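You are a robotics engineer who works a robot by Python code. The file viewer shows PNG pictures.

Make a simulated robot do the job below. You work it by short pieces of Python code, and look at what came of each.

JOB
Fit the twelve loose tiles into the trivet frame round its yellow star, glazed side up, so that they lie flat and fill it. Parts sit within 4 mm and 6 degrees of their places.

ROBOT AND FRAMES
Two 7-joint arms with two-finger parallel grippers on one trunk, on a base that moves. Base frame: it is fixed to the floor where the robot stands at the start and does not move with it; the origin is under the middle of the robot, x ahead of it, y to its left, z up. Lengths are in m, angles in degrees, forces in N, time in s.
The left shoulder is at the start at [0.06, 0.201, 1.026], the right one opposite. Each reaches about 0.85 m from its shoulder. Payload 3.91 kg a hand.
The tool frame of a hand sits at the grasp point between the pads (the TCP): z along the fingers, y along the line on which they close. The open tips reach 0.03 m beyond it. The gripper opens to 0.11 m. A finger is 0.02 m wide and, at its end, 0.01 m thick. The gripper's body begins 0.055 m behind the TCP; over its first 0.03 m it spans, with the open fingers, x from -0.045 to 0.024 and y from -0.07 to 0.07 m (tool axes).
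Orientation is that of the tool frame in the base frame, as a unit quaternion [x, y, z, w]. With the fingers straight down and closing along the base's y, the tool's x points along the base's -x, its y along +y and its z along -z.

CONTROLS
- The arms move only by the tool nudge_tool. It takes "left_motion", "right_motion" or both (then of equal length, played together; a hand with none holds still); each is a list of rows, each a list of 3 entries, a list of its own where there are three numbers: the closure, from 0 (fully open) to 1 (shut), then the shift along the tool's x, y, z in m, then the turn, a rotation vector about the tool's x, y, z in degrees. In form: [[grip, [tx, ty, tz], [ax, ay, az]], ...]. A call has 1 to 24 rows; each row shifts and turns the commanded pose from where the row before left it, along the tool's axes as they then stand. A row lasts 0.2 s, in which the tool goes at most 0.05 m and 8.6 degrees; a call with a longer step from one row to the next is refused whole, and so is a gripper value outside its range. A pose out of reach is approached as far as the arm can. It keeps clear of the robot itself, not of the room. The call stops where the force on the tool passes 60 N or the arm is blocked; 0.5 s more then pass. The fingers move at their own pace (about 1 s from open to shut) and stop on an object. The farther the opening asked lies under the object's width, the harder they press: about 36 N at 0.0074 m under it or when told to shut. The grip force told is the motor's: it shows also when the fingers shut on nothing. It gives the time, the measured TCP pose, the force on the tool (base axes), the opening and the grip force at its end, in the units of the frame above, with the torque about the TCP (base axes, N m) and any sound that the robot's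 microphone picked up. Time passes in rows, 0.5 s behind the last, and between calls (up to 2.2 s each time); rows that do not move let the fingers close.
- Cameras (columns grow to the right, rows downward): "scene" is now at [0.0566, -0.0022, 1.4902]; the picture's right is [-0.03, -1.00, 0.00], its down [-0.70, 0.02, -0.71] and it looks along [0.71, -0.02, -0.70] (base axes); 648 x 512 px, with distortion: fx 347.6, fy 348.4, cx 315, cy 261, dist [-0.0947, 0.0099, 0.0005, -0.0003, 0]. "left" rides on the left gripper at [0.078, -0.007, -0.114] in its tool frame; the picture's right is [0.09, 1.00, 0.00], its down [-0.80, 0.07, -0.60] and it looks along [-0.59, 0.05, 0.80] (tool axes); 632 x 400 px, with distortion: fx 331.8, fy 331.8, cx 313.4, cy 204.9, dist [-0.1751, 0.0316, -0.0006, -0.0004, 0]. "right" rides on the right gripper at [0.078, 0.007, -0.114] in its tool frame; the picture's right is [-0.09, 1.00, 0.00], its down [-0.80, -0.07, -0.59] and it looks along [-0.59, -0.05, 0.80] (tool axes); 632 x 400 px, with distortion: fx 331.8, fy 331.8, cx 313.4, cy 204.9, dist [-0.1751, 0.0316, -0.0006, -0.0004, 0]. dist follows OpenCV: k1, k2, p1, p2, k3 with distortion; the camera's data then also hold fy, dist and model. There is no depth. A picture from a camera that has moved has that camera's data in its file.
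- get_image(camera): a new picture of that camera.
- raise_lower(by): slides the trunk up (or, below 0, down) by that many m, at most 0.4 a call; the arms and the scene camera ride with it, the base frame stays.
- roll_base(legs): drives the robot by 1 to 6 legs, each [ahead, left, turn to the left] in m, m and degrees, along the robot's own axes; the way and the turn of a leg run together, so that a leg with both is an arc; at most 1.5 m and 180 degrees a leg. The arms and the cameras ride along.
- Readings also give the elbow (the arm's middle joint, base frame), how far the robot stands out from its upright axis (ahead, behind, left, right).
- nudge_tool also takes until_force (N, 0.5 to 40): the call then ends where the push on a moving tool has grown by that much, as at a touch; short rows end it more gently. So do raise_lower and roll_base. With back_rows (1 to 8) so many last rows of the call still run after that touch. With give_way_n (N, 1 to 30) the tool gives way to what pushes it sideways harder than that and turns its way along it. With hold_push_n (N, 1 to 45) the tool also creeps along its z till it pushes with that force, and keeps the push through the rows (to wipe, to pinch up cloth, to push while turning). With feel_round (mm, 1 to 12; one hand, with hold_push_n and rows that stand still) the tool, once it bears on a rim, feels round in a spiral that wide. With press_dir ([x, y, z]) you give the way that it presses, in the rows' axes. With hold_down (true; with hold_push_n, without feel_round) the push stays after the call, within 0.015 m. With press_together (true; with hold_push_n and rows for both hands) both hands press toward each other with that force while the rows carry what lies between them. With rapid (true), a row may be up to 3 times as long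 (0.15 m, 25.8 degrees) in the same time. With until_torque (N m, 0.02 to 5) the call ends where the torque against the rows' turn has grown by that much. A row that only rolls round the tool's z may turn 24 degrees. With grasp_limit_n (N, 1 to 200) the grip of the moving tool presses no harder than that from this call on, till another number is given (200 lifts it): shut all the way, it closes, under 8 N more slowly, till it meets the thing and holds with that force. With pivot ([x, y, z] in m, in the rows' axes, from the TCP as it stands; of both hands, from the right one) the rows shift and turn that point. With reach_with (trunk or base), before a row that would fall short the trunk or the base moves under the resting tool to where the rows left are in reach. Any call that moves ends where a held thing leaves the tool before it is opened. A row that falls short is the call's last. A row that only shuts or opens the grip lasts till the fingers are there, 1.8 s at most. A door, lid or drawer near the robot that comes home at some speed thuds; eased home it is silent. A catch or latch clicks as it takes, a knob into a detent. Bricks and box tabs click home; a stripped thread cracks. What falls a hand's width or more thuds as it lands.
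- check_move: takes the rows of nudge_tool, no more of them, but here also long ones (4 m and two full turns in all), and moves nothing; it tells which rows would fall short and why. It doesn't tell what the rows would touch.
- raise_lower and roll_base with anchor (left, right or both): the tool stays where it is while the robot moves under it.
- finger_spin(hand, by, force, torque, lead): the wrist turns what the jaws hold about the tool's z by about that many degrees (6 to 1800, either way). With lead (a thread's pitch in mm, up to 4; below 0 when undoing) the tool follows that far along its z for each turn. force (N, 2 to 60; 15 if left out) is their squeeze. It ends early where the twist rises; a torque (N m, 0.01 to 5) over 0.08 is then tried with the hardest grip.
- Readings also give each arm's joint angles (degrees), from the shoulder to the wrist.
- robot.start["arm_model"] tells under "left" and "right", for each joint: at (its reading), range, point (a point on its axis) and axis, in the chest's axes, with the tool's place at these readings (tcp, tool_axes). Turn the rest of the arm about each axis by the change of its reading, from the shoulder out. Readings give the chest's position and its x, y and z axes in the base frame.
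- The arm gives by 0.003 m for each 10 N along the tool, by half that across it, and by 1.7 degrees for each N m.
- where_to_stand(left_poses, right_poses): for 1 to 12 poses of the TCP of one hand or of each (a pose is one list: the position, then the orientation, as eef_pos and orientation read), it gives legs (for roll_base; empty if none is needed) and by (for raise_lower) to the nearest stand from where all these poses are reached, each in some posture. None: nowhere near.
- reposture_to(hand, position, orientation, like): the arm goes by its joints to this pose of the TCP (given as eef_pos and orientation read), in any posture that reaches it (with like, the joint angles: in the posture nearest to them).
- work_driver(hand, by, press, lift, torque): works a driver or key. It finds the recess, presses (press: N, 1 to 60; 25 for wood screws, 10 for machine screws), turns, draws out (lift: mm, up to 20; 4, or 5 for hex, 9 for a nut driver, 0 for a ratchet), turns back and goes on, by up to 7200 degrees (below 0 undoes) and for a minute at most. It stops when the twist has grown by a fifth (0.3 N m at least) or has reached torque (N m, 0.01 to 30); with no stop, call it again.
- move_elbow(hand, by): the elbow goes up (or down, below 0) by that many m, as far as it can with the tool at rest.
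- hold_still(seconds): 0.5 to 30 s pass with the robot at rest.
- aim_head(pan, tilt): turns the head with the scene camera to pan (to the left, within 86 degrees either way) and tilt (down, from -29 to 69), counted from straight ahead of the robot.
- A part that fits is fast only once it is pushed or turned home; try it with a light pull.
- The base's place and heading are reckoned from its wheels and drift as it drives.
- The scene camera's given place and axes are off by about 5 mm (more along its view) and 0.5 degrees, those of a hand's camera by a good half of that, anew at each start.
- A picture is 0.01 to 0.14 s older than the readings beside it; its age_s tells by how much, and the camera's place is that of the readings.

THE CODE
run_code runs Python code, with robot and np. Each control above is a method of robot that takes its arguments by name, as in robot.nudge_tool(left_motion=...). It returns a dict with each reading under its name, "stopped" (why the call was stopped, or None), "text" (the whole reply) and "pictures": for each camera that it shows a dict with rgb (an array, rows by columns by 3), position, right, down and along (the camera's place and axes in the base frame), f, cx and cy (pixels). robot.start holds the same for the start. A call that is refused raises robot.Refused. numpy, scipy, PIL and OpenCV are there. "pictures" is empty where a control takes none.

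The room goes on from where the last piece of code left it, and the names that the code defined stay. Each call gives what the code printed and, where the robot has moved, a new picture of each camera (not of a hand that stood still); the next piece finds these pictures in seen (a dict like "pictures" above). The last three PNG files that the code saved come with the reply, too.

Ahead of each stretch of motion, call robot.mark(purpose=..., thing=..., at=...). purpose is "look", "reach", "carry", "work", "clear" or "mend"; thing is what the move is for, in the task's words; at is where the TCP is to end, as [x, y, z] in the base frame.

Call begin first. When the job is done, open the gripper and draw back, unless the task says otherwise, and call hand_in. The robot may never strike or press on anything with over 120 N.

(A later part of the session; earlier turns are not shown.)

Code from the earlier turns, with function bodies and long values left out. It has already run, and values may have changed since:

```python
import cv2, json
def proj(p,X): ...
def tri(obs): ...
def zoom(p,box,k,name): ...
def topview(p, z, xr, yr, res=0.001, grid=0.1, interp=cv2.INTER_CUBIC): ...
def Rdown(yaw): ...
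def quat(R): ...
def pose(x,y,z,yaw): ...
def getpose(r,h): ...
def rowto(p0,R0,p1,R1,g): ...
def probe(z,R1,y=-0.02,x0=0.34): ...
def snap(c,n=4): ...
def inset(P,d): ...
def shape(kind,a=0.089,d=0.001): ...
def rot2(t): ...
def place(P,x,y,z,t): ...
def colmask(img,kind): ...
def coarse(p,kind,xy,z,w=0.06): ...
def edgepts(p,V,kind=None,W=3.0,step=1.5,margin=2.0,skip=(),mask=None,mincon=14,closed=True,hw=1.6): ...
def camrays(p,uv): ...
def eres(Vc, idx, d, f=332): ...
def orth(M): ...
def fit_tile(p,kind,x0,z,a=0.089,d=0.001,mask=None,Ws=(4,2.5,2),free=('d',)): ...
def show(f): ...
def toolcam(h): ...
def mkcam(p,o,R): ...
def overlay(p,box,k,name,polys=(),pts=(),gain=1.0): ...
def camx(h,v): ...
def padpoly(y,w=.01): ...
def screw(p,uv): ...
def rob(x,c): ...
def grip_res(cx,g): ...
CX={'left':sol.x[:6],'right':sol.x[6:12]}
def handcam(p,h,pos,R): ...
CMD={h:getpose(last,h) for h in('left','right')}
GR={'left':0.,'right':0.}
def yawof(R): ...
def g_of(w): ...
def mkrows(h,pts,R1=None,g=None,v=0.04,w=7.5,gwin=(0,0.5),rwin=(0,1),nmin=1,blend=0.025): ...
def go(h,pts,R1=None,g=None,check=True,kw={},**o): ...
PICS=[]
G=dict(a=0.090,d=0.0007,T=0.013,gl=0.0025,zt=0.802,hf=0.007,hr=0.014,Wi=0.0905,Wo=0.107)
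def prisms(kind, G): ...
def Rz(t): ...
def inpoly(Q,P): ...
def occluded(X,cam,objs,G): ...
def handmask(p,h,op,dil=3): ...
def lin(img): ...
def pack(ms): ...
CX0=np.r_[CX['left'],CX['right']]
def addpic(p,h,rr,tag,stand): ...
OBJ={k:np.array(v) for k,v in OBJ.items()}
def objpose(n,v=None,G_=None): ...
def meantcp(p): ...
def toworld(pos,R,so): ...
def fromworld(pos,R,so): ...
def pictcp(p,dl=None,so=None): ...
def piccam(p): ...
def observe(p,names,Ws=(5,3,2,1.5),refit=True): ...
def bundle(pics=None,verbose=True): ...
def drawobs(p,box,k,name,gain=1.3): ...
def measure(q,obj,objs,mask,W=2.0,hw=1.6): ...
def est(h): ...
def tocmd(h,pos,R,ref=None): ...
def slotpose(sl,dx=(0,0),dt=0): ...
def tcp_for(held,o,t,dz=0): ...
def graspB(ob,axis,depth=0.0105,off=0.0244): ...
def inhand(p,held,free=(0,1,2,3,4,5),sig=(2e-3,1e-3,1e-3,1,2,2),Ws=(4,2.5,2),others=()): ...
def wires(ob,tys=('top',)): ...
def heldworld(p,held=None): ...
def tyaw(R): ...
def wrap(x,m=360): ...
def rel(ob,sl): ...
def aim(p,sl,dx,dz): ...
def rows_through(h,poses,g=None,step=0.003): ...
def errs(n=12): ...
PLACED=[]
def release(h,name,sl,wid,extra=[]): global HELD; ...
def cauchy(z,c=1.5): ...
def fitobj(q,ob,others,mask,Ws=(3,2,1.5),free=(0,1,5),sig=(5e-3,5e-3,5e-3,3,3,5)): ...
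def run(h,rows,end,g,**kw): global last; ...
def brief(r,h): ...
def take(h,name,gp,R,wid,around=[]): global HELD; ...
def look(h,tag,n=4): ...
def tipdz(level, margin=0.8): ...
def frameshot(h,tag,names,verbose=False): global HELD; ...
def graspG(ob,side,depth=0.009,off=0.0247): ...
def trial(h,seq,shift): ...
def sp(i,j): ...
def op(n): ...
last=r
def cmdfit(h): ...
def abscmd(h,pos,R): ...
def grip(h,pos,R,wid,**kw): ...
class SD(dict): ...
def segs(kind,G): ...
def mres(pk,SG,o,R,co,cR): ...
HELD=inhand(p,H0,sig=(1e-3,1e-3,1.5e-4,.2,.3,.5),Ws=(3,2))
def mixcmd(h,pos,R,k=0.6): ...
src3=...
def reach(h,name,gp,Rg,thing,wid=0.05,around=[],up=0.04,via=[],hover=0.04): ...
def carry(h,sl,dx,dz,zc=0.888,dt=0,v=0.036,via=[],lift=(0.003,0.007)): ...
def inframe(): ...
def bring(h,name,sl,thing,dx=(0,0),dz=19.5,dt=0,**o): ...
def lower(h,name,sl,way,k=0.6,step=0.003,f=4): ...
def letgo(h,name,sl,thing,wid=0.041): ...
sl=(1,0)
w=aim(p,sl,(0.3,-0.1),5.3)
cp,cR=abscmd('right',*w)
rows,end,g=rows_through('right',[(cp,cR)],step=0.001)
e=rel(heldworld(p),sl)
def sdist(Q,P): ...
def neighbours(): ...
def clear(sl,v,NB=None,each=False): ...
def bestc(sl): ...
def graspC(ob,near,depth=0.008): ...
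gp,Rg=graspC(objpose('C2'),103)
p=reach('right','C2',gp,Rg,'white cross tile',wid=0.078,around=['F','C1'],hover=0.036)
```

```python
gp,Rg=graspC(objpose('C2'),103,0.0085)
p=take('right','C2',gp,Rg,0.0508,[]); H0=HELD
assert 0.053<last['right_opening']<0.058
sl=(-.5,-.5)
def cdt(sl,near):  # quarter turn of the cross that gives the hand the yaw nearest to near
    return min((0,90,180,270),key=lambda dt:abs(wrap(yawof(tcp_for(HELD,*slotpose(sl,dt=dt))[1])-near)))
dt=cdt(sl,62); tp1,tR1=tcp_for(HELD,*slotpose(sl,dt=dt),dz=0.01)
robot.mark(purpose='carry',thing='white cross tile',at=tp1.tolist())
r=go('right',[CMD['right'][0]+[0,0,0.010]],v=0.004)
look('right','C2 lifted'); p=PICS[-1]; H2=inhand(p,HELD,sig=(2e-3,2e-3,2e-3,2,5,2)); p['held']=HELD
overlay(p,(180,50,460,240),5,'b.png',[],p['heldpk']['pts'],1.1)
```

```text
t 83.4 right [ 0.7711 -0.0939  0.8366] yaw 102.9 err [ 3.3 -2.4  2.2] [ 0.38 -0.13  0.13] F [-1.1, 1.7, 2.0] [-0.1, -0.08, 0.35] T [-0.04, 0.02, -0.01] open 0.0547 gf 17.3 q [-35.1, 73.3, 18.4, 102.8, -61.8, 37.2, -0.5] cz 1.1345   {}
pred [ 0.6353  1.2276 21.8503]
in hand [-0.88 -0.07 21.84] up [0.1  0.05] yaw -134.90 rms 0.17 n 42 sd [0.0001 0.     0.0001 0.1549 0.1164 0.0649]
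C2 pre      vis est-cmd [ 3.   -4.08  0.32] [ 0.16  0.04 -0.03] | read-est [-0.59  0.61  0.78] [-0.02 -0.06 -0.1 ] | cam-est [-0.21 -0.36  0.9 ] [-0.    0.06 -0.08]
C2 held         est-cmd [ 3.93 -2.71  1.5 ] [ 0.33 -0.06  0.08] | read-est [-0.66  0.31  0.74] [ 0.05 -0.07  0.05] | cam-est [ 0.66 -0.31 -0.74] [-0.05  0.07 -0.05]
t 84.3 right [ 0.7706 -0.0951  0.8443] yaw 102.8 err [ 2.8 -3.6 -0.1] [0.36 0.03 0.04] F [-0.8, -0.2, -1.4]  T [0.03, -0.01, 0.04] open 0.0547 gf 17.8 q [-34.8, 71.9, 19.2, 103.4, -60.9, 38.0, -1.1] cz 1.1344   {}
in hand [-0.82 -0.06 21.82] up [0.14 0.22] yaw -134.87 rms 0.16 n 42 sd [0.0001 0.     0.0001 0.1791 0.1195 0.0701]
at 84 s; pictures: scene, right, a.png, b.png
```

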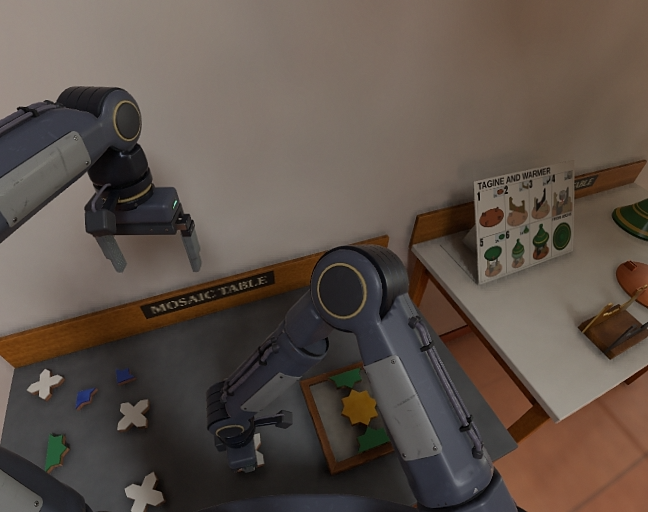

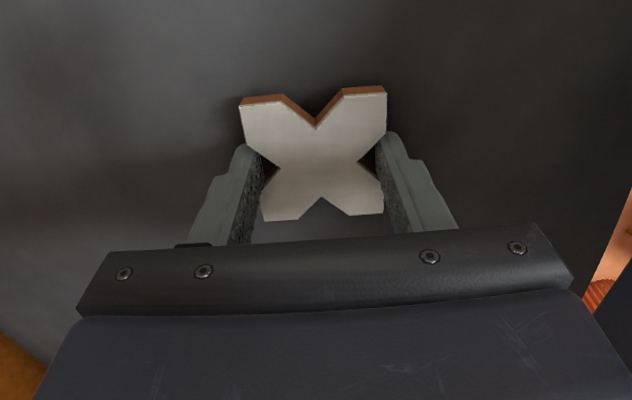

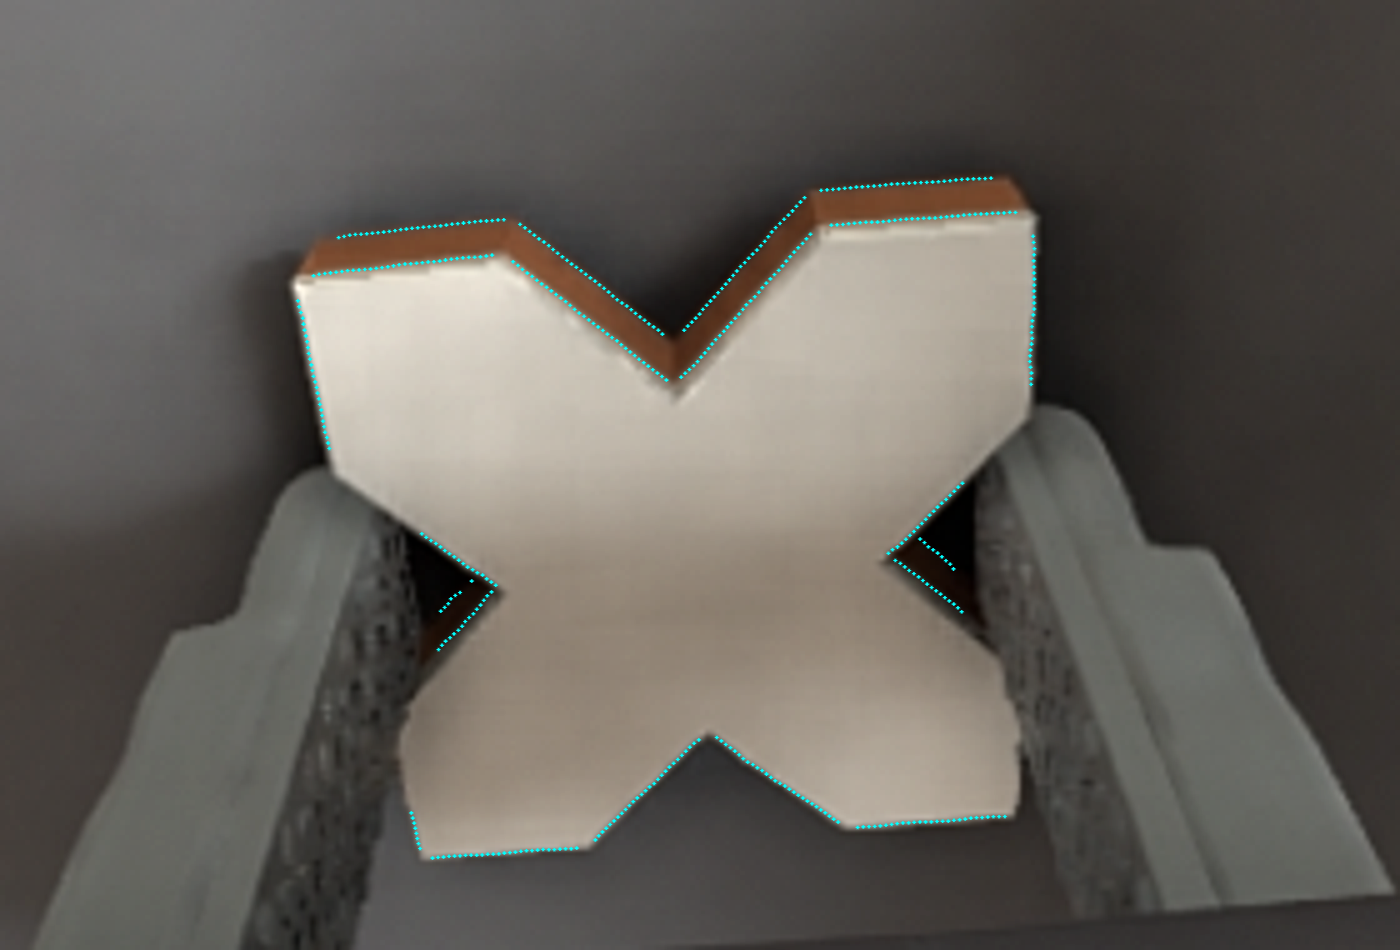

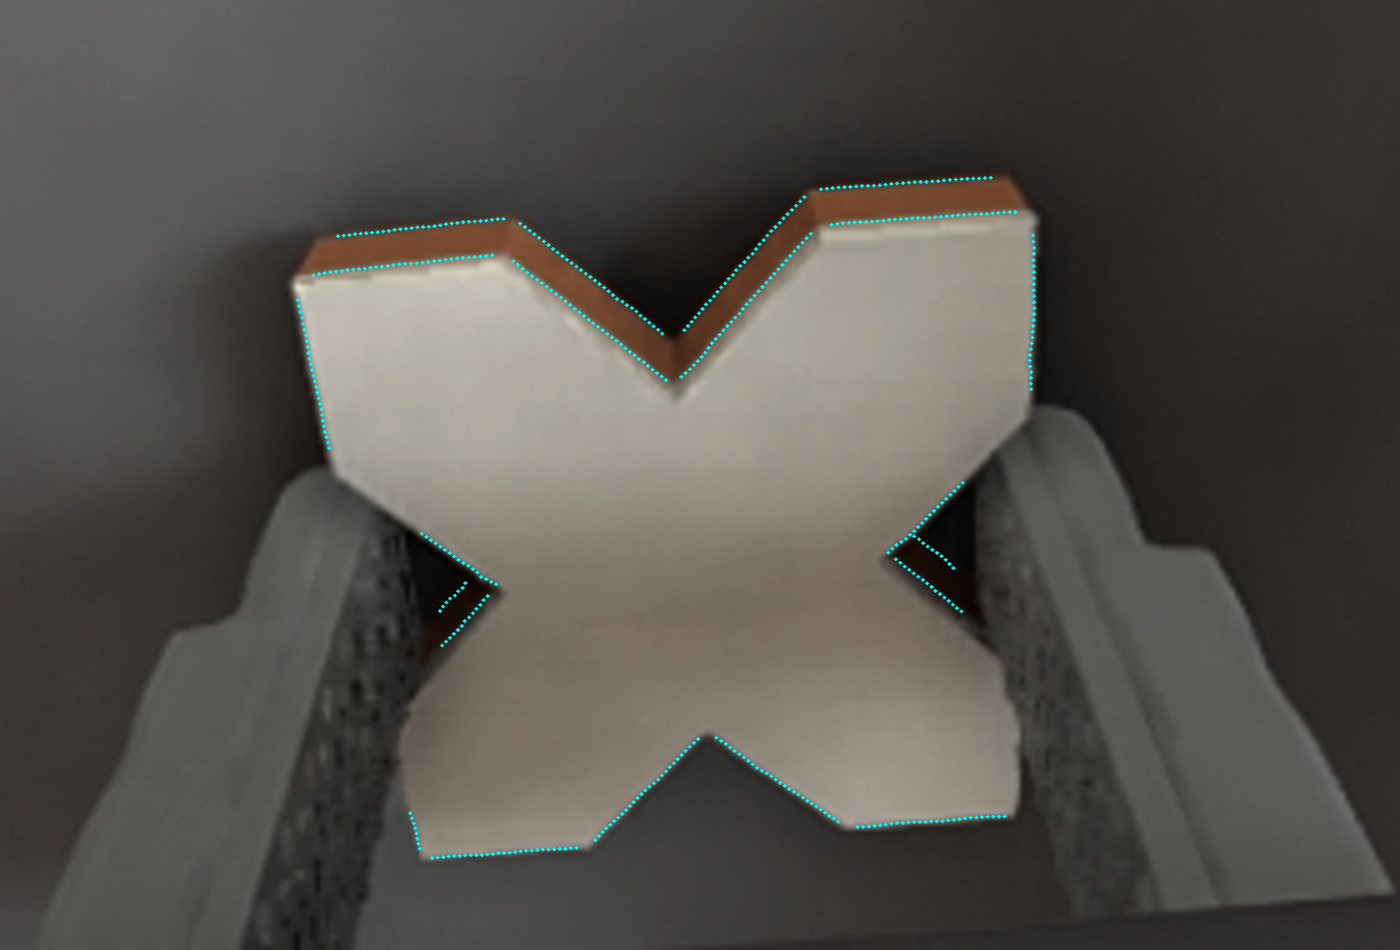

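```python
dcam=np.array([0.00087,0,-0.0017])
CX0[0:3]+=dcam; CX0[6:9]+=dcam
for h in CX: CX[h]=CX[h]+np.r_[dcam,0,0,0]
G['zt']+=0.0017
def handmask(p,h,op,dil=3):
    q=mkcam(p,*camx(h,CX[h])); m=np.zeros(p['rgb'].shape[:2],np.uint8)
    for sg in(1,-1):
        for z0,z1,t,w in((0.005,0.0302,0.0112,0.0102),(-0.056,0.007,0.0185,0.0112)):
            X=[(x,sg*(op/2+y),z) for x in(-w,w) for y in(0,t) for z in np.linspace(z0,z1,5)]
            cv2.fillConvexPoly(m,cv2.convexHull(np.round(proj(q,X)).astype(np.int32)),1)
    body={'right':[(60,300),(84,268),(96,246),(200,246),(320,240),(440,231),(548,219),(566,240),(584,280),(632,365),(632,400),(20,400)],
          'left':[(56,272),(86,220),(128,222),(135,231),(250,238),(400,249),(530,254),(541,280),(552,315),(596,400),(10,400),(25,360),(68,297)]}[h]
    cv2.fillPoly(m,[np.array(body,np.int32)],1)
    return cv2.dilate(m,cv2.getStructuringElement(cv2.MORPH_ELLIPSE,(2*dil+1,2*dil+1)))>0
bundle(); errs(22)
for m,s_ in PLACED: print(m,rel(objpose(m),s_))
H0=inhand(p,('C',H2[1]+dcam,H2[2]),sig=(1e-3,1e-3,5e-4,.3,.3,1)); HELD=H0; p['held']=H0
c,m=bestc(sl); print(c,m)
r=carry('right',sl,c,18.5,dt=dt,lift=(0.006,),via=[(0.80,-0.2,0.888)]); assert not r['stopped']
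p=frameshot('right','C2 hover',inframe()); e=rel(heldworld(p),sl); print('HOVER',e)
for m,s_ in PLACED: print(m,rel(objpose(m),s_))
print(bestc(sl),clear(sl,e[[0,1,3]],each=True))
```

```text
chi2/n 0.43 a=89.78(0.08) d=0.71(0.02) T=15.59(0.13) gl=3.52(0.16) zt=799.88(0.30) hf=12.06(0.09) hr=19.65(0.09) Wi=90.29(0.07) Wo=107.96(0.06) b=0.30(0.12) co=2.02(0.03) ci=1.11(0.12) pt=-0.05(0.03) pg=-0.04(0.09) pb=-0.87(0.06)
CX {'left': array([ 1.02,  0.01, -1.81,  0.05,  0.  , -0.14]), 'right': array([-2.28, -2.31,  0.18, -0.18,  0.05,  0.23])} {'A': array([0., 0., 0.]), '0': array([-0.05, -0.19, -0.25]), 'B': array([-1.15,  1.24,  0.18])}
  right G2 hover [ 0.41 -0.23  0.05 -0.04  0.01  0.  ] {'F': (47, 0.31), 'G4@': (27, 0.51)}
  right G2 low [ 0.08  0.49  0.5  -0.04  0.   -0.02] {'F': (46, 0.24), 'G4@': (24, 0.46)}
  right G2 low [ 0.13  0.44  0.47  0.    0.03 -0.04] {'F': (46, 0.25), 'G4@': (22, 0.14)}
  right G2 low3 [-0.34  0.1  -0.33 -0.02  0.01 -0.02] {'F': (48, 0.36), 'G4@': (24, 0.39)}
  right G2 free [-0.38  0.16 -0.44 -0.01 -0.01 -0.02] {'F': (46, 0.4), 'G4@': (24, 0.39), 'G2@': (13, 0.16)}
  right C2 pre [ 0.02  0.2  -0.84  0.02  0.02  0.09] {'C2': (32, 0.13)}
standB      vis est-cmd [-0.28 -0.1   0.43] [-0.06  0.1  -0.02] | read-est [ 0.28  0.1  -0.43] [ 0.06 -0.1   0.02] | cam-est [-0.07  0.15 -0.86] [ 0.01 -0.05 -0.06]
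G4 pre      vis est-cmd [ 2.96 -4.15  0.17] [ 0.11  0.11 -0.15] | read-est [-0.7   0.76 -0.28] [ 0.16 -0.03 -0.02] | cam-est [ 0.64  0.41 -0.12] [-0.05 -0.08 -0.04]
G4 held     vis est-cmd [ 3.14 -3.93  1.22] [ 0.24 -0.08  0.07] | read-est [ 0.15 -0.38 -0.63] [ 0.02 -0.11  0.04] | cam-est [ 0.37 -0.78 -0.44] [-0.06 -0.12 -0.07]
G4 lifted   vis est-cmd [ 2.97 -2.77  1.28] [ 0.37 -0.22  0.12] | read-est [0.12 1.66 0.91] [ 0.04  0.08 -0.01] | cam-est [-0.09 -0.63 -0.33] [-0.01  0.1  -0.06]
G4 hover    vis est-cmd [ 2.21 -3.66  1.22] [ 0.33 -0.12 -0.17] | read-est [-0.7   0.35  0.6 ] [-0.04 -0.08  0.02] | cam-est [-0.82  0.14  0.39] [-0.09  0.18  0.08]
G4 low      vis est-cmd [ 2.24 -3.22  2.05] [ 0.33  0.01 -0.01] | read-est [-0.4  -0.28  0.61] [-0.03  0.07  0.06] | cam-est [0.01 1.14 0.72] [ 0.02  0.15 -0.05]
G4 free     vis est-cmd [ 2.19 -2.94  1.67] [ 0.35  0.1  -0.01] | read-est [-0.45 -0.26  0.6 ] [0.02 0.08 0.13] | cam-est [0.01 1.22 0.7 ] [-0.02  0.13 -0.04]
G3 pre      vis est-cmd [ 3.21 -2.57  0.89] [ 0.44 -0.08 -0.22] | read-est [ 1.   -0.83  0.45] [-0.03 -0.05  0.03] | cam-est [-0.37  0.6   0.14] [0.03 0.04 0.07]
G3 held         est-cmd [ 2.62 -2.    1.03] [ 0.47 -0.07 -0.24] | read-est [-0.13  0.14 -0.41] [-0.09 -0.06  0.01] | cam-est [ 0.13 -0.14  0.41] [ 0.09  0.06 -0.01]
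G3 hover    vis est-cmd [ 2.43 -2.    0.81] [ 0.29 -0.14 -0.01] | read-est [0.06 0.19 0.89] [-0.06  0.02  0.05] | cam-est [ 0.13  0.89 -1.46] [-0.01  0.02 -0.02]
G3 low      vis est-cmd [ 2.4  -2.74  0.31] [ 0.29 -0.06 -0.13] | read-est [ 0.45 -0.03  1.11] [-0.08  0.1   0.05] | cam-est [-0.66 -1.27  0.09] [ 0.02 -0.02 -0.03]
G3 free     vis est-cmd [ 2.23 -2.2   0.26] [ 0.18 -0.01 -0.12] | read-est [ 0.42 -0.17  1.05] [-0.08  0.03 -0.06] | cam-est [-0.38 -0.41 -0.59] [ 0.03  0.07 -0.02]
G2 pre      vis est-cmd [ 2.89 -3.78  0.43] [ 0.18 -0.02 -0.04] | read-est [-0.49 -0.14 -0.71] [-0.09 -0.02  0.03] | cam-est [ 1.36 -0.1   0.77] [ 0.08  0.01 -0.02]
G2 held         est-cmd [ 3.13 -3.48  0.88] [0.5  0.1  0.07] | read-est [-0.35  0.05  0.66] [-0.04 -0.08  0.03] | cam-est [ 0.35 -0.05 -0.66] [ 0.04  0.08 -0.03]
G2 hover    vis est-cmd [ 2.47 -3.74  0.68] [0.29 0.2  0.02] | read-est [-0.38 -0.09  0.69] [ 0.13 -0.02  0.09] | cam-est [-0.44  0.55 -0.79] [-0.04 -0.01 -0.1 ]
G2 low      vis est-cmd [ 2.67 -4.52  1.05] [ 0.15  0.15 -0.12] | read-est [-0.58 -0.54 -0.7 ] [ 0.1  -0.07  0.03] | cam-est [ 0.42 -0.45 -0.31] [-0.03  0.07  0.01]
G2 low      vis est-cmd [ 3.19 -5.49  1.18] [ 0.09  0.18 -0.34] | read-est [-0.61 -0.46 -0.65] [-0.   -0.13  0.05] | cam-est [ 0.34 -0.42 -0.29] [-0.    0.07  0.02]
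G2 low3     vis est-cmd [ 3.36 -3.45  0.89] [ 0.35 -0.02 -0.24] | read-est [0.28 0.23 1.12] [ 0.08 -0.08  0.03] | cam-est [ 0.4  -0.42 -0.46] [-0.03  0.06  0.01]
G2 free     vis est-cmd [ 3.04 -3.71  1.  ] [ 0.44  0.06 -0.24] | read-est [0.3  0.18 1.21] [ 0.05 -0.06  0.03] | cam-est [ 0.46 -0.5  -0.33] [-0.04  0.07  0.01]
C2 pre      vis est-cmd [ 2.62 -3.75  0.32] [ 0.16  0.05 -0.03] | read-est [-0.21  0.28  0.78] [-0.03 -0.08 -0.1 ] | cam-est [ 0.17 -0.69  0.91] [-0.01  0.04 -0.08]
C2 held         est-cmd [ 3.93 -2.71  1.5 ] [ 0.33 -0.06  0.08] | read-est [-0.66  0.31  0.74] [ 0.05 -0.07  0.05] | cam-est [ 0.66 -0.31 -0.74] [-0.05  0.07 -0.05]
C2 lifted       est-cmd [ 3.03 -3.37 -0.09] [0.39 0.12 0.01] | read-est [-0.26 -0.23  0.03] [-0.03 -0.09  0.03] | cam-est [ 0.26  0.23 -0.03] [ 0.03  0.09 -0.03]
B1@ [ 0.32 -0.83  0.   -0.53]
B2@ [-0.22 -0.87  0.   -0.22]
G4@ [-0.87  1.39  0.    0.04]
G3@ [-1.15 -0.66  0.   -0.16]
G2@ [ 0.49 -0.59  0.   -0.11]
in hand [-0.29 -0.06 20.31] up [0.15 0.2 ] yaw -134.89 rms 0.16 n 42 sd [0.0001 0.     0.0001 0.1554 0.1117 0.066 ]
[-0.6  0. ] 0.91
t 87.7 right [ 0.8295 -0.3958  0.8652] yaw 62.4 err [ 2.1 -2.9 -0.4] [ 0.09  0.02 -0.09] F [-0.5, 0.2, -1.6]  T [0.01, 0.05, 0.02] open 0.0547 gf 17.9 q [-0.9, 45.0, -0.1, 126.5, -67.8, 21.8, 4.1] cz 1.1348   {}
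C2 hover dl [-0.15 -0.6   0.58  0.   -0.01  0.02] {'F': (21, 0.64), 'B1@': (4, 0.09), 'B2@': (8, 0.09), 'G4@': (4, 0.86), 'G3@': (4, 0.11)}
in hand [-0.18 -0.12 20.19] up [0.12 0.28] yaw -134.82 rms 0.15 n 42 sd [0.0001 0.     0.0001 0.1346 0.1134 0.0639]
C2 hover    vis est-cmd [ 2.34 -2.94 -0.51] [ 0.12  0.04 -0.13] | read-est [-0.21  0.01  0.06] [-0.04 -0.02  0.04] | cam-est [ 0.51  1.2  -1.22] [ 0.03  0.04 -0.07]
HOVER [-0.89  0.11 17.43 -0.17]
B1@ [ 0.31 -0.82  0.   -0.53]
B2@ [-0.2  -0.89  0.   -0.13]
G4@ [-0.84  1.39  0.    0.04]
G3@ [-1.11 -0.67  0.   -0.21]
G2@ [ 0.49 -0.58  0.   -0.12]
(array([-0.5,  0. ]), np.float64(0.87)) {'S': 1.36, 'B2@': 0.61, 'G4@': 1.4, 'G3@': 1.35, 'rim': 0.64}
at 88 s; pictures: scene, right, a.png
```

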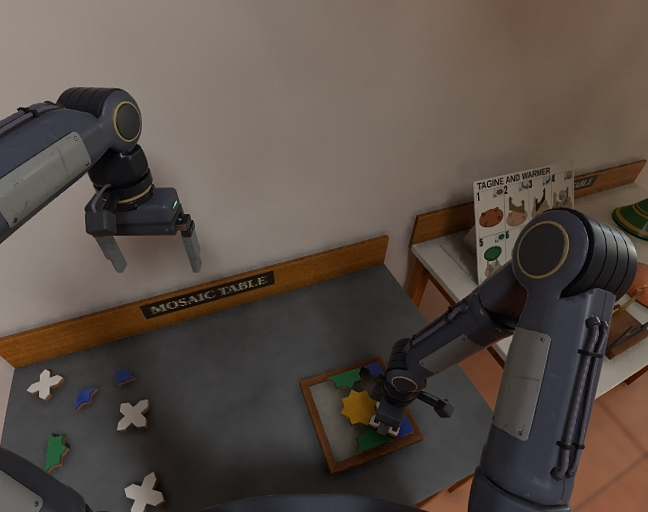

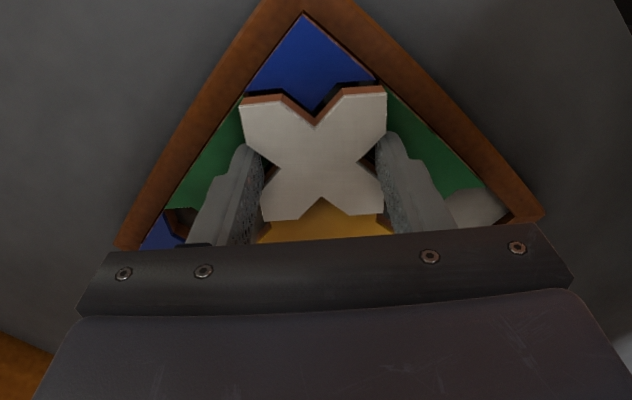

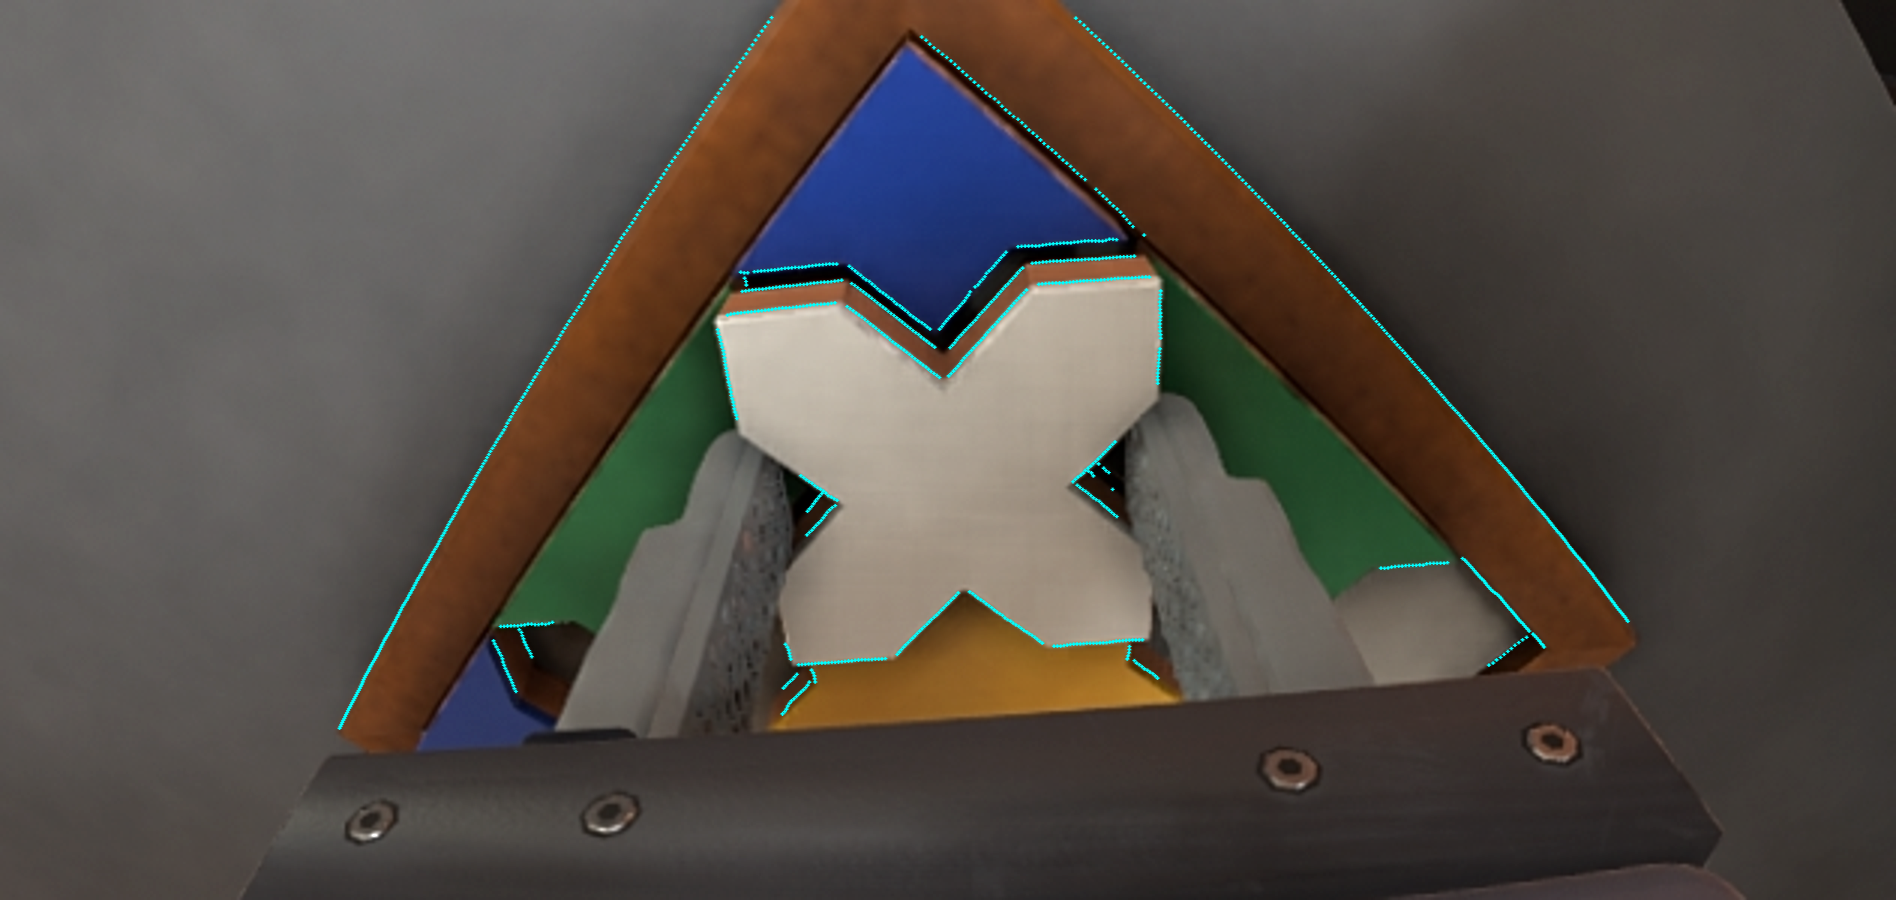

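```python
enddz=tipdz(0,0.8)
p=lower('right','C2',sl,[((-0.45,-0.05),16.2),((-0.4,-0.05),enddz)],k=0.9,step=0.002,f=3)
e=rel(heldworld(p),sl); print(clear(sl,e[[0,1,3]],each=True))
```

```text
t 89.0 right [ 0.8304 -0.397   0.8593] yaw 62.4 err [ 2.5 -4.1  0.6] [ 0.   -0.04 -0.26] F [0.8, -0.1, -0.7]  T [0.01, 0.02, -0.03] open 0.0547 gf 17.8 q [-1.3, 46.3, -1.2, 126.1, -69.0, 20.8, 5.2] cz 1.1348   {}
C2 low dl [-0.64  0.13 -0.06  0.35 -0.05  0.02] {'F': (22, 0.94), 'B1@': (4, 0.16), 'B2@': (8, 0.65), 'G4@': (2, 0.23), 'G3@': (2, 0.22)}
in hand [-0.19 -0.11 20.21] up [0.14 0.22] yaw -134.82 rms 0.13 n 30 sd [0.0001 0.     0.0001 0.1384 0.1159 0.0699]
C2 low      vis est-cmd [ 2.78 -4.36 -0.07] [ 0.39 -0.03 -0.29] | read-est [-0.25  0.22  0.66] [-0.39 -0.01  0.03] | cam-est [ 1.53 -0.47 -0.53] [-0.31  0.11 -0.06]
LOW [-0.41 -1.39 10.91 -0.16] aim ((-0.4, -0.05), np.float64(10.606189362003251))
{'S': 1.74, 'B2@': 0.7, 'G4@': 1.87, 'G3@': 0.36, 'rim': 0.15}
at 89 s; pictures: scene, right, a.png
```

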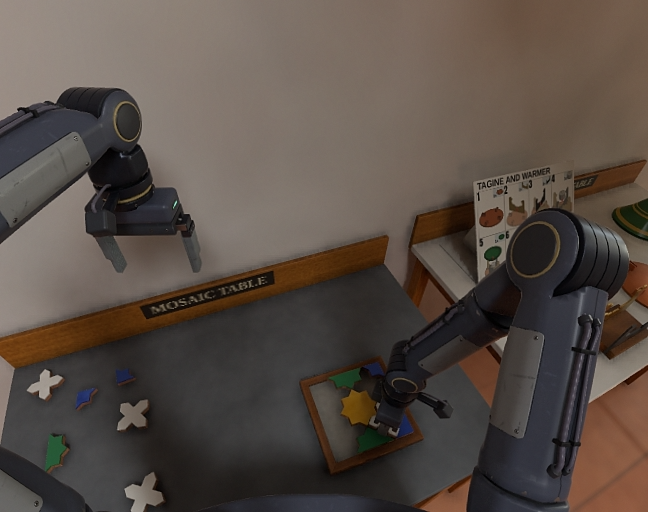

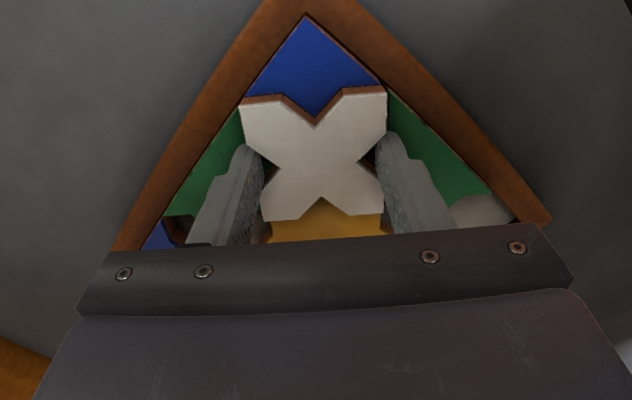

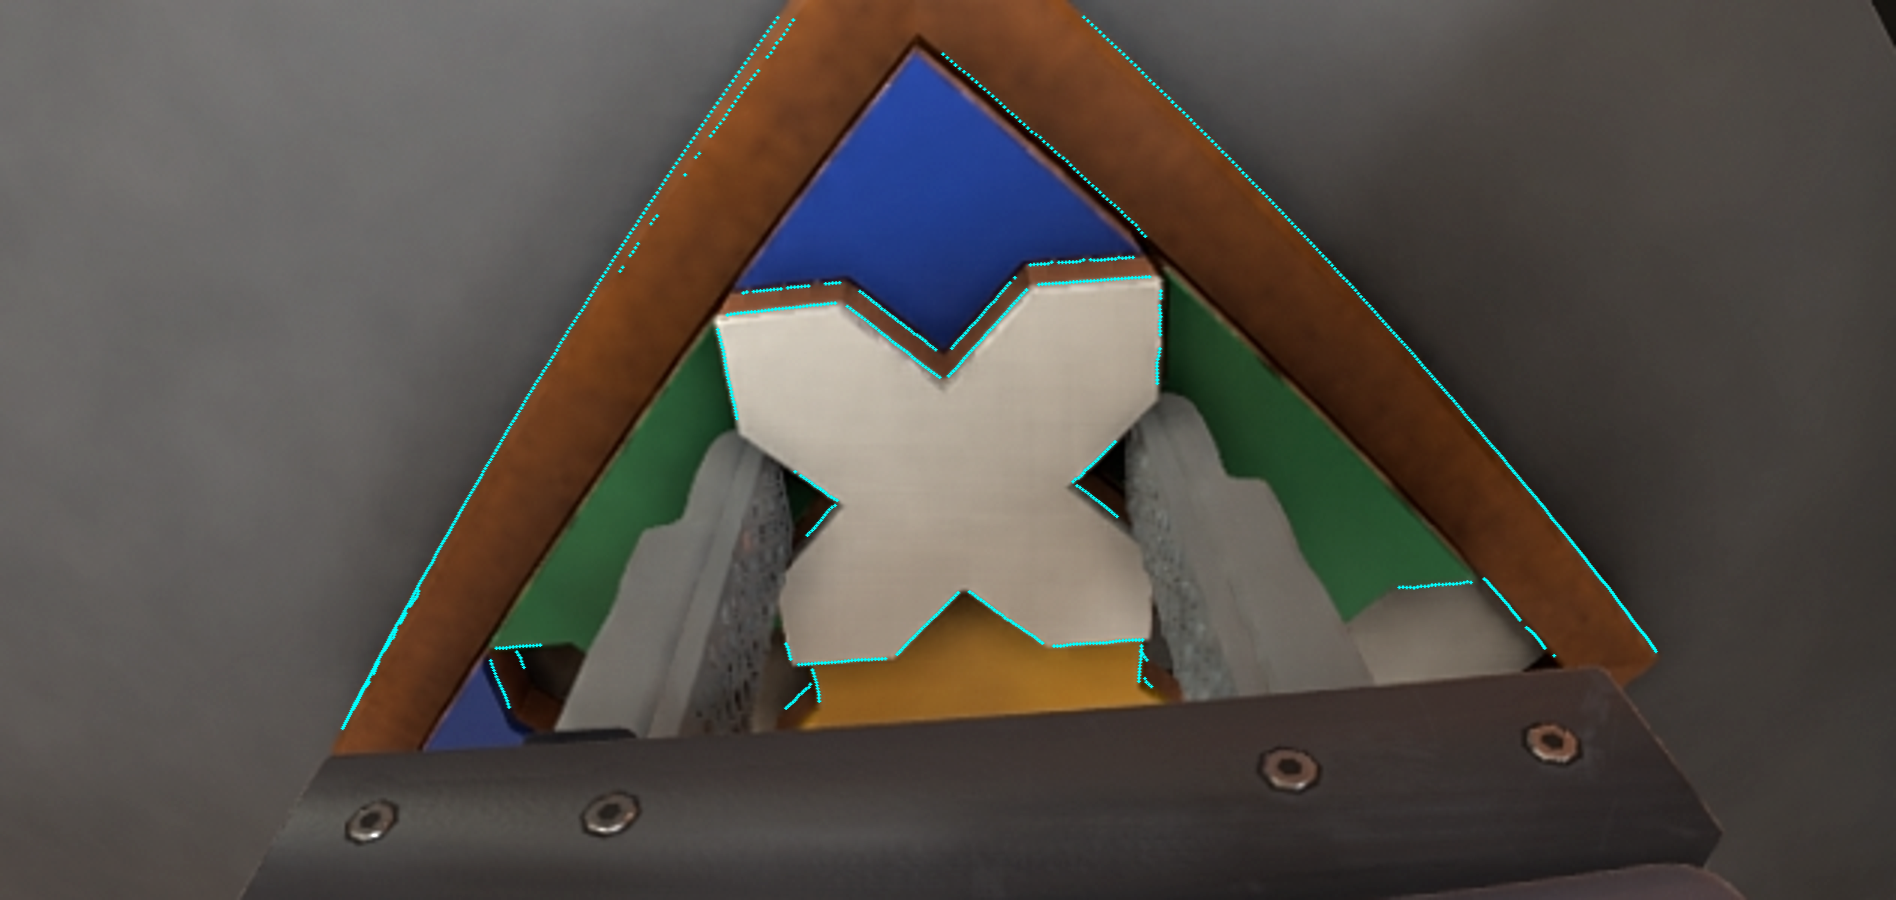

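```python
def shiftrows(h,dxy,dz=0,still=1):
    p0_,R0_=CMD[h]; d=np.r_[rot2(OBJ['F'][2])@np.array(dxy)*1e-3,dz*1e-3]; g=GR[h]
    return [rowto(p0_,R0_,p0_+d,R0_,g)]+[[g,[0,0,0],[0,0,0]]]*still,(p0_+d,R0_),g
r=run('right',*shiftrows('right',(0.1,1.1),-0.2))
p=frameshot('right','C2 low2',inframe()); e=rel(heldworld(p),sl); cl=clear(sl,e[[0,1,3]],each=True); print(e,cl)
if cl['rim']>0.35: p=letgo('right','C2',sl,'white cross tile',0.066)
```

```text
t 89.5 right [ 0.8299 -0.3959  0.8587] yaw 62.4 err [ 2.3 -4.1  0.2] [ 0.   -0.04 -0.26] F [-0.3, -0.6, -1.1]  T [0.0, 0.0, 0.0] open 0.0547 gf 18.0 q [-1.5, 46.5, -1.3, 126.0, -69.2, 20.7, 5.5] cz 1.1348   {}
C2 low2 dl [ 0.35  0.36 -0.17 -0.08  0.06 -0.03] {'F': (21, 0.58), 'B1@': (4, 0.16), 'B2@': (6, 1.51), 'G4@': (2, 0.02), 'G3@': (2, 0.08)}
in hand [-0.17 -0.1  20.2 ] up [0.13 0.23] yaw -134.82 rms 0.12 n 32 sd [0.0001 0.     0.0001 0.1377 0.1142 0.0685]
C2 low2     vis est-cmd [ 2.92 -3.8  -0.28] [-0.04  0.1  -0.34] | read-est [-0.66 -0.33  0.47] [ 0.04 -0.14  0.08] | cam-est [-0.04 -0.39 -0.13] [ 0.12  0.02 -0.01]
[-0.07  0.09 10.51 -0.22] {'S': 1.29, 'B2@': 1.24, 'G4@': 2.22, 'G3@': 0.56, 'rim': 1.48}
t 90.3 right [ 0.8303 -0.3966  0.8592] yaw 62.7 err [ 2.7 -4.8  0.7] [0.29 0.14 0.05] F [-0.9, -0.5, -0.2] [-0.49, -0.09, -0.26] T [0.02, -0.01, 0.02] open 0.0659 gf 0.1 q [-1.3, 46.4, -1.0, 126.0, -69.0, 20.9, 4.8] cz 1.1348   {}
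C2 free dl [ 0.18  0.54 -0.14 -0.09 -0.    0.08] {'F': (21, 0.6), 'B1@': (2, 0.03), 'B2@': (6, 0.09), 'G4@': (6, 0.15), 'G3@': (6, 0.13), 'C2@': (24, 0.45)}
C2 free     vis est-cmd [ 3.04 -3.76  0.46] [0.13 0.15 0.19] | read-est [-0.38 -1.06  0.23] [ 0.17 -0.01 -0.14] | cam-est [ 0.03 -0.02  0.05] [ 0.02  0.02 -0.02]
B1@ [ 0.31 -0.78  0.   -0.51] seen
B2@ [-0.09 -0.84  0.   -0.11] seen
G4@ [-0.82  1.39  0.    0.03] seen
G3@ [-1.08 -0.6   0.   -0.22] seen
G2@ [ 0.47 -0.57  0.   -0.12] 
C2@ [-0.25  0.46  0.    0.55] seen
free fit [-0.12  0.77 -0.2   0.54] tilt [-1.1  0.3] 0.5036300103643083 [0.0001 0.0001 0.0001 0.1932 0.4296 0.0801]
at 90 s; pictures: scene, right, a.png
```

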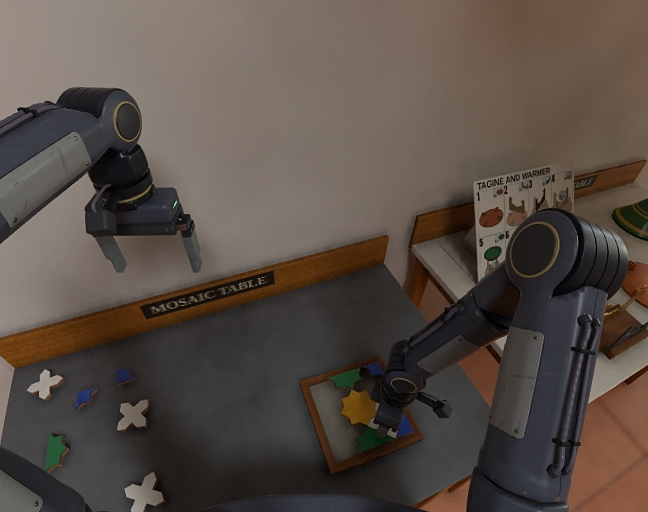

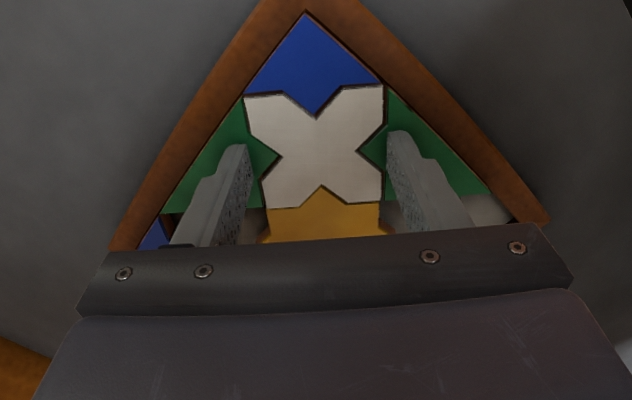

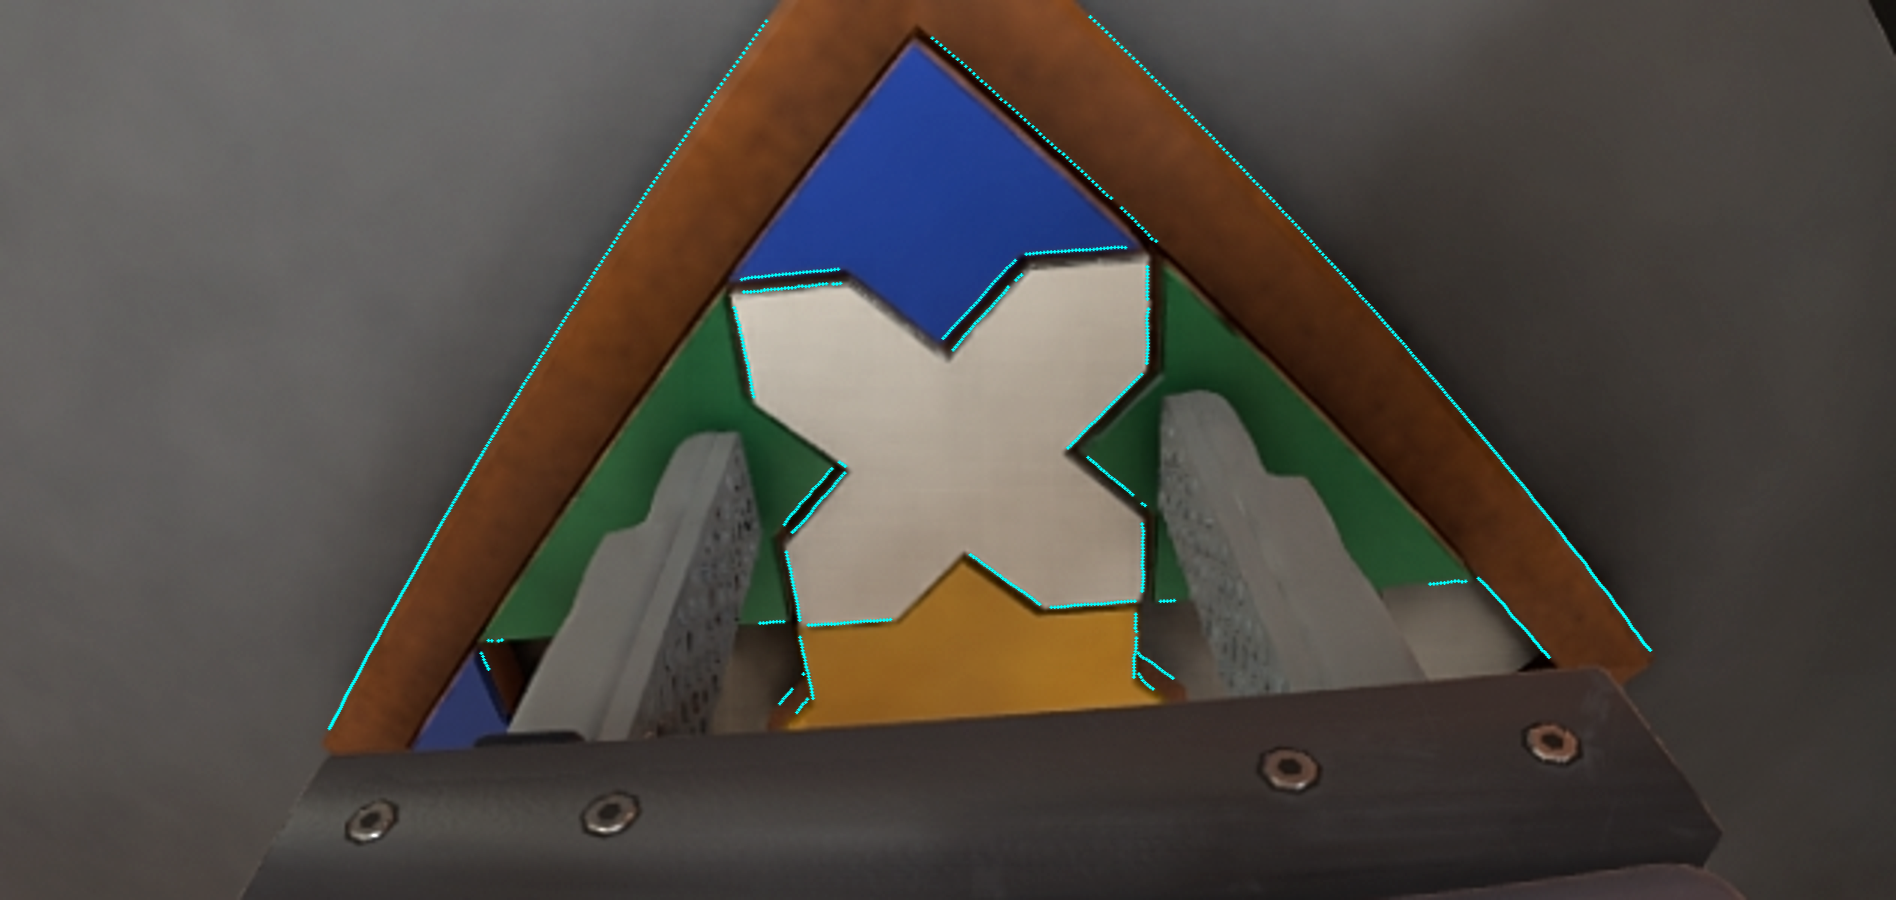

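```python
src4=src3.replace("if pk==0 or cham<3.5: continue","if pk==0 or cham<4.5: continue").replace("elif cham<0: continue","elif cham<0 or (pk==2 and len(objs)>5): continue")
exec(src4)
gp=graspB(objpose('B3'),'x',0.0112,0.0249); Rg=Rdown(OBJ['B3'][2]+90)
cp,cR=abscmd('left',gp+[0,0,0.04],Rg); c0=CMD['right'][0]
rl,el,gl=mkrows('left',[cp+[0,0,0.05],cp],cR,g_of(0.05),v=0.042)
rr,er,gr=mkrows('right',[c0+[0,0,0.05],(0.79,-0.60,0.98)],Rdown(55),GR['right'],v=0.03,rwin=(.2,1),blend=0.015,nmin=len(rl))
assert len(rl)==len(rr)
t=robot.check_move(left_motion=rl,right_motion=rr)['text']; assert 'every row' in t,t
robot.mark(purpose='reach',thing='third blue corner tile',at=gp.tolist())
r=robot.nudge_tool(left_motion=rl,right_motion=rr); last=r; CMD['left']=el; CMD['right']=er; GR['left']=gl; brief(r,'left'); brief(r,'right'); print(r['right_elbow'])
look('left','B3 pre'); p=PICS[-1]; observe(p,['B3','B4','C4','C3']); bundle(); errs(1); print(OBJ['B3'])
drawobs(p,(0,0,632,300),3,'b.png')
```

```text
t 94.0 left [0.9558 0.2351 0.8748] yaw 24.0 err [-1.5 -0.4  0.7] [-0.12 -0.15 -0.08] F [-0.9, -0.5, 0.3]  T [-0.03, -0.01, 0.0] open 0.0503 gf 0.0 q [24.7, 45.9, -12.7, 84.9, -12.0, 39.3, 0.5] cz 1.1348   {}
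t 94.0 right [ 0.7933 -0.6037  0.9787] yaw 55.2 err [ 3.3 -3.7 -1.3] [ 0.31 -0.1   0.18] F [0.2, 0.6, -0.5]  T [0.01, 0.0, -0.01] open 0.0659 gf 0.1 q [41.0, 12.8, 10.5, 122.5, -31.6, 38.6, -63.0] cz 1.1348   {}
[0.5954, -0.5828, 1.4292]
chi2/n 0.54 a=89.86(0.08) d=0.74(0.02) T=15.64(0.13) gl=3.54(0.16) zt=799.80(0.29) hf=12.04(0.09) hr=19.67(0.09) Wi=90.36(0.06) Wo=107.96(0.06) b=0.32(0.12) co=2.01(0.02) ci=0.97(0.12) pt=-0.03(0.03) pg=-0.03(0.09) pb=-0.92(0.05)
CX {'left': array([ 1.04,  0.01, -1.83,  0.04,  0.01, -0.13]), 'right': array([-2.27, -2.3 ,  0.2 , -0.19,  0.05,  0.24])} {'A': array([0., 0., 0.]), '0': array([-0.06, -0.16, -0.25]), 'B': array([-1.21,  1.23,  0.2 ])}
  right C2 pre [ 0.19  0.26 -0.87  0.03  0.01  0.09] {'C2': (32, 0.13)}
  right C2 hover [-0.1  -0.59  0.6  -0.04  0.01  0.02] {'F': (21, 0.6), 'B1@': (4, 0.08), 'B2@': (8, 0.09), 'G4@': (4, 0.92), 'G3@': (4, 0.09)}
  right C2 low [-0.61  0.26  0.06  0.23  0.    0.01] {'F': (22, 0.86), 'B1@': (4, 0.17), 'B2@': (8, 1.14), 'G4@': (2, 0.12), 'G3@': (2, 0.12)}
  right C2 low2 [ 0.32  0.29 -0.15 -0.02  0.05 -0.03] {'F': (21, 0.57), 'B1@': (4, 0.17), 'B2@': (6, 1.61), 'G4@': (2, 0.02), 'G3@': (2, 0.02)}
  right C2 free [ 0.17  0.57 -0.15 -0.09 -0.01  0.07] {'F': (21, 0.6), 'B1@': (2, 0.04), 'B2@': (6, 0.08), 'G4@': (6, 0.15), 'G3@': (6, 0.13), 'C2@': (24, 0.45)}
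  left B3 pre [-0.69 -0.18  0.52 -0.03  0.06 -0.  ] {'B3': (15, 0.16), 'B4': (16, 0.21), 'C4': (38, 0.09)}
B3 pre      vis est-cmd [-2.46 -0.6   0.96] [-0.12 -0.08 -0.14] | read-est [ 0.97  0.23 -0.31] [-0.01 -0.06  0.06] | cam-est [ 0.41  0.13 -0.73] [ 0.06 -0.05 -0.05]
[  0.9245   0.241  -65.8301]
at 94 s; pictures: scene, right, left, b.png
```

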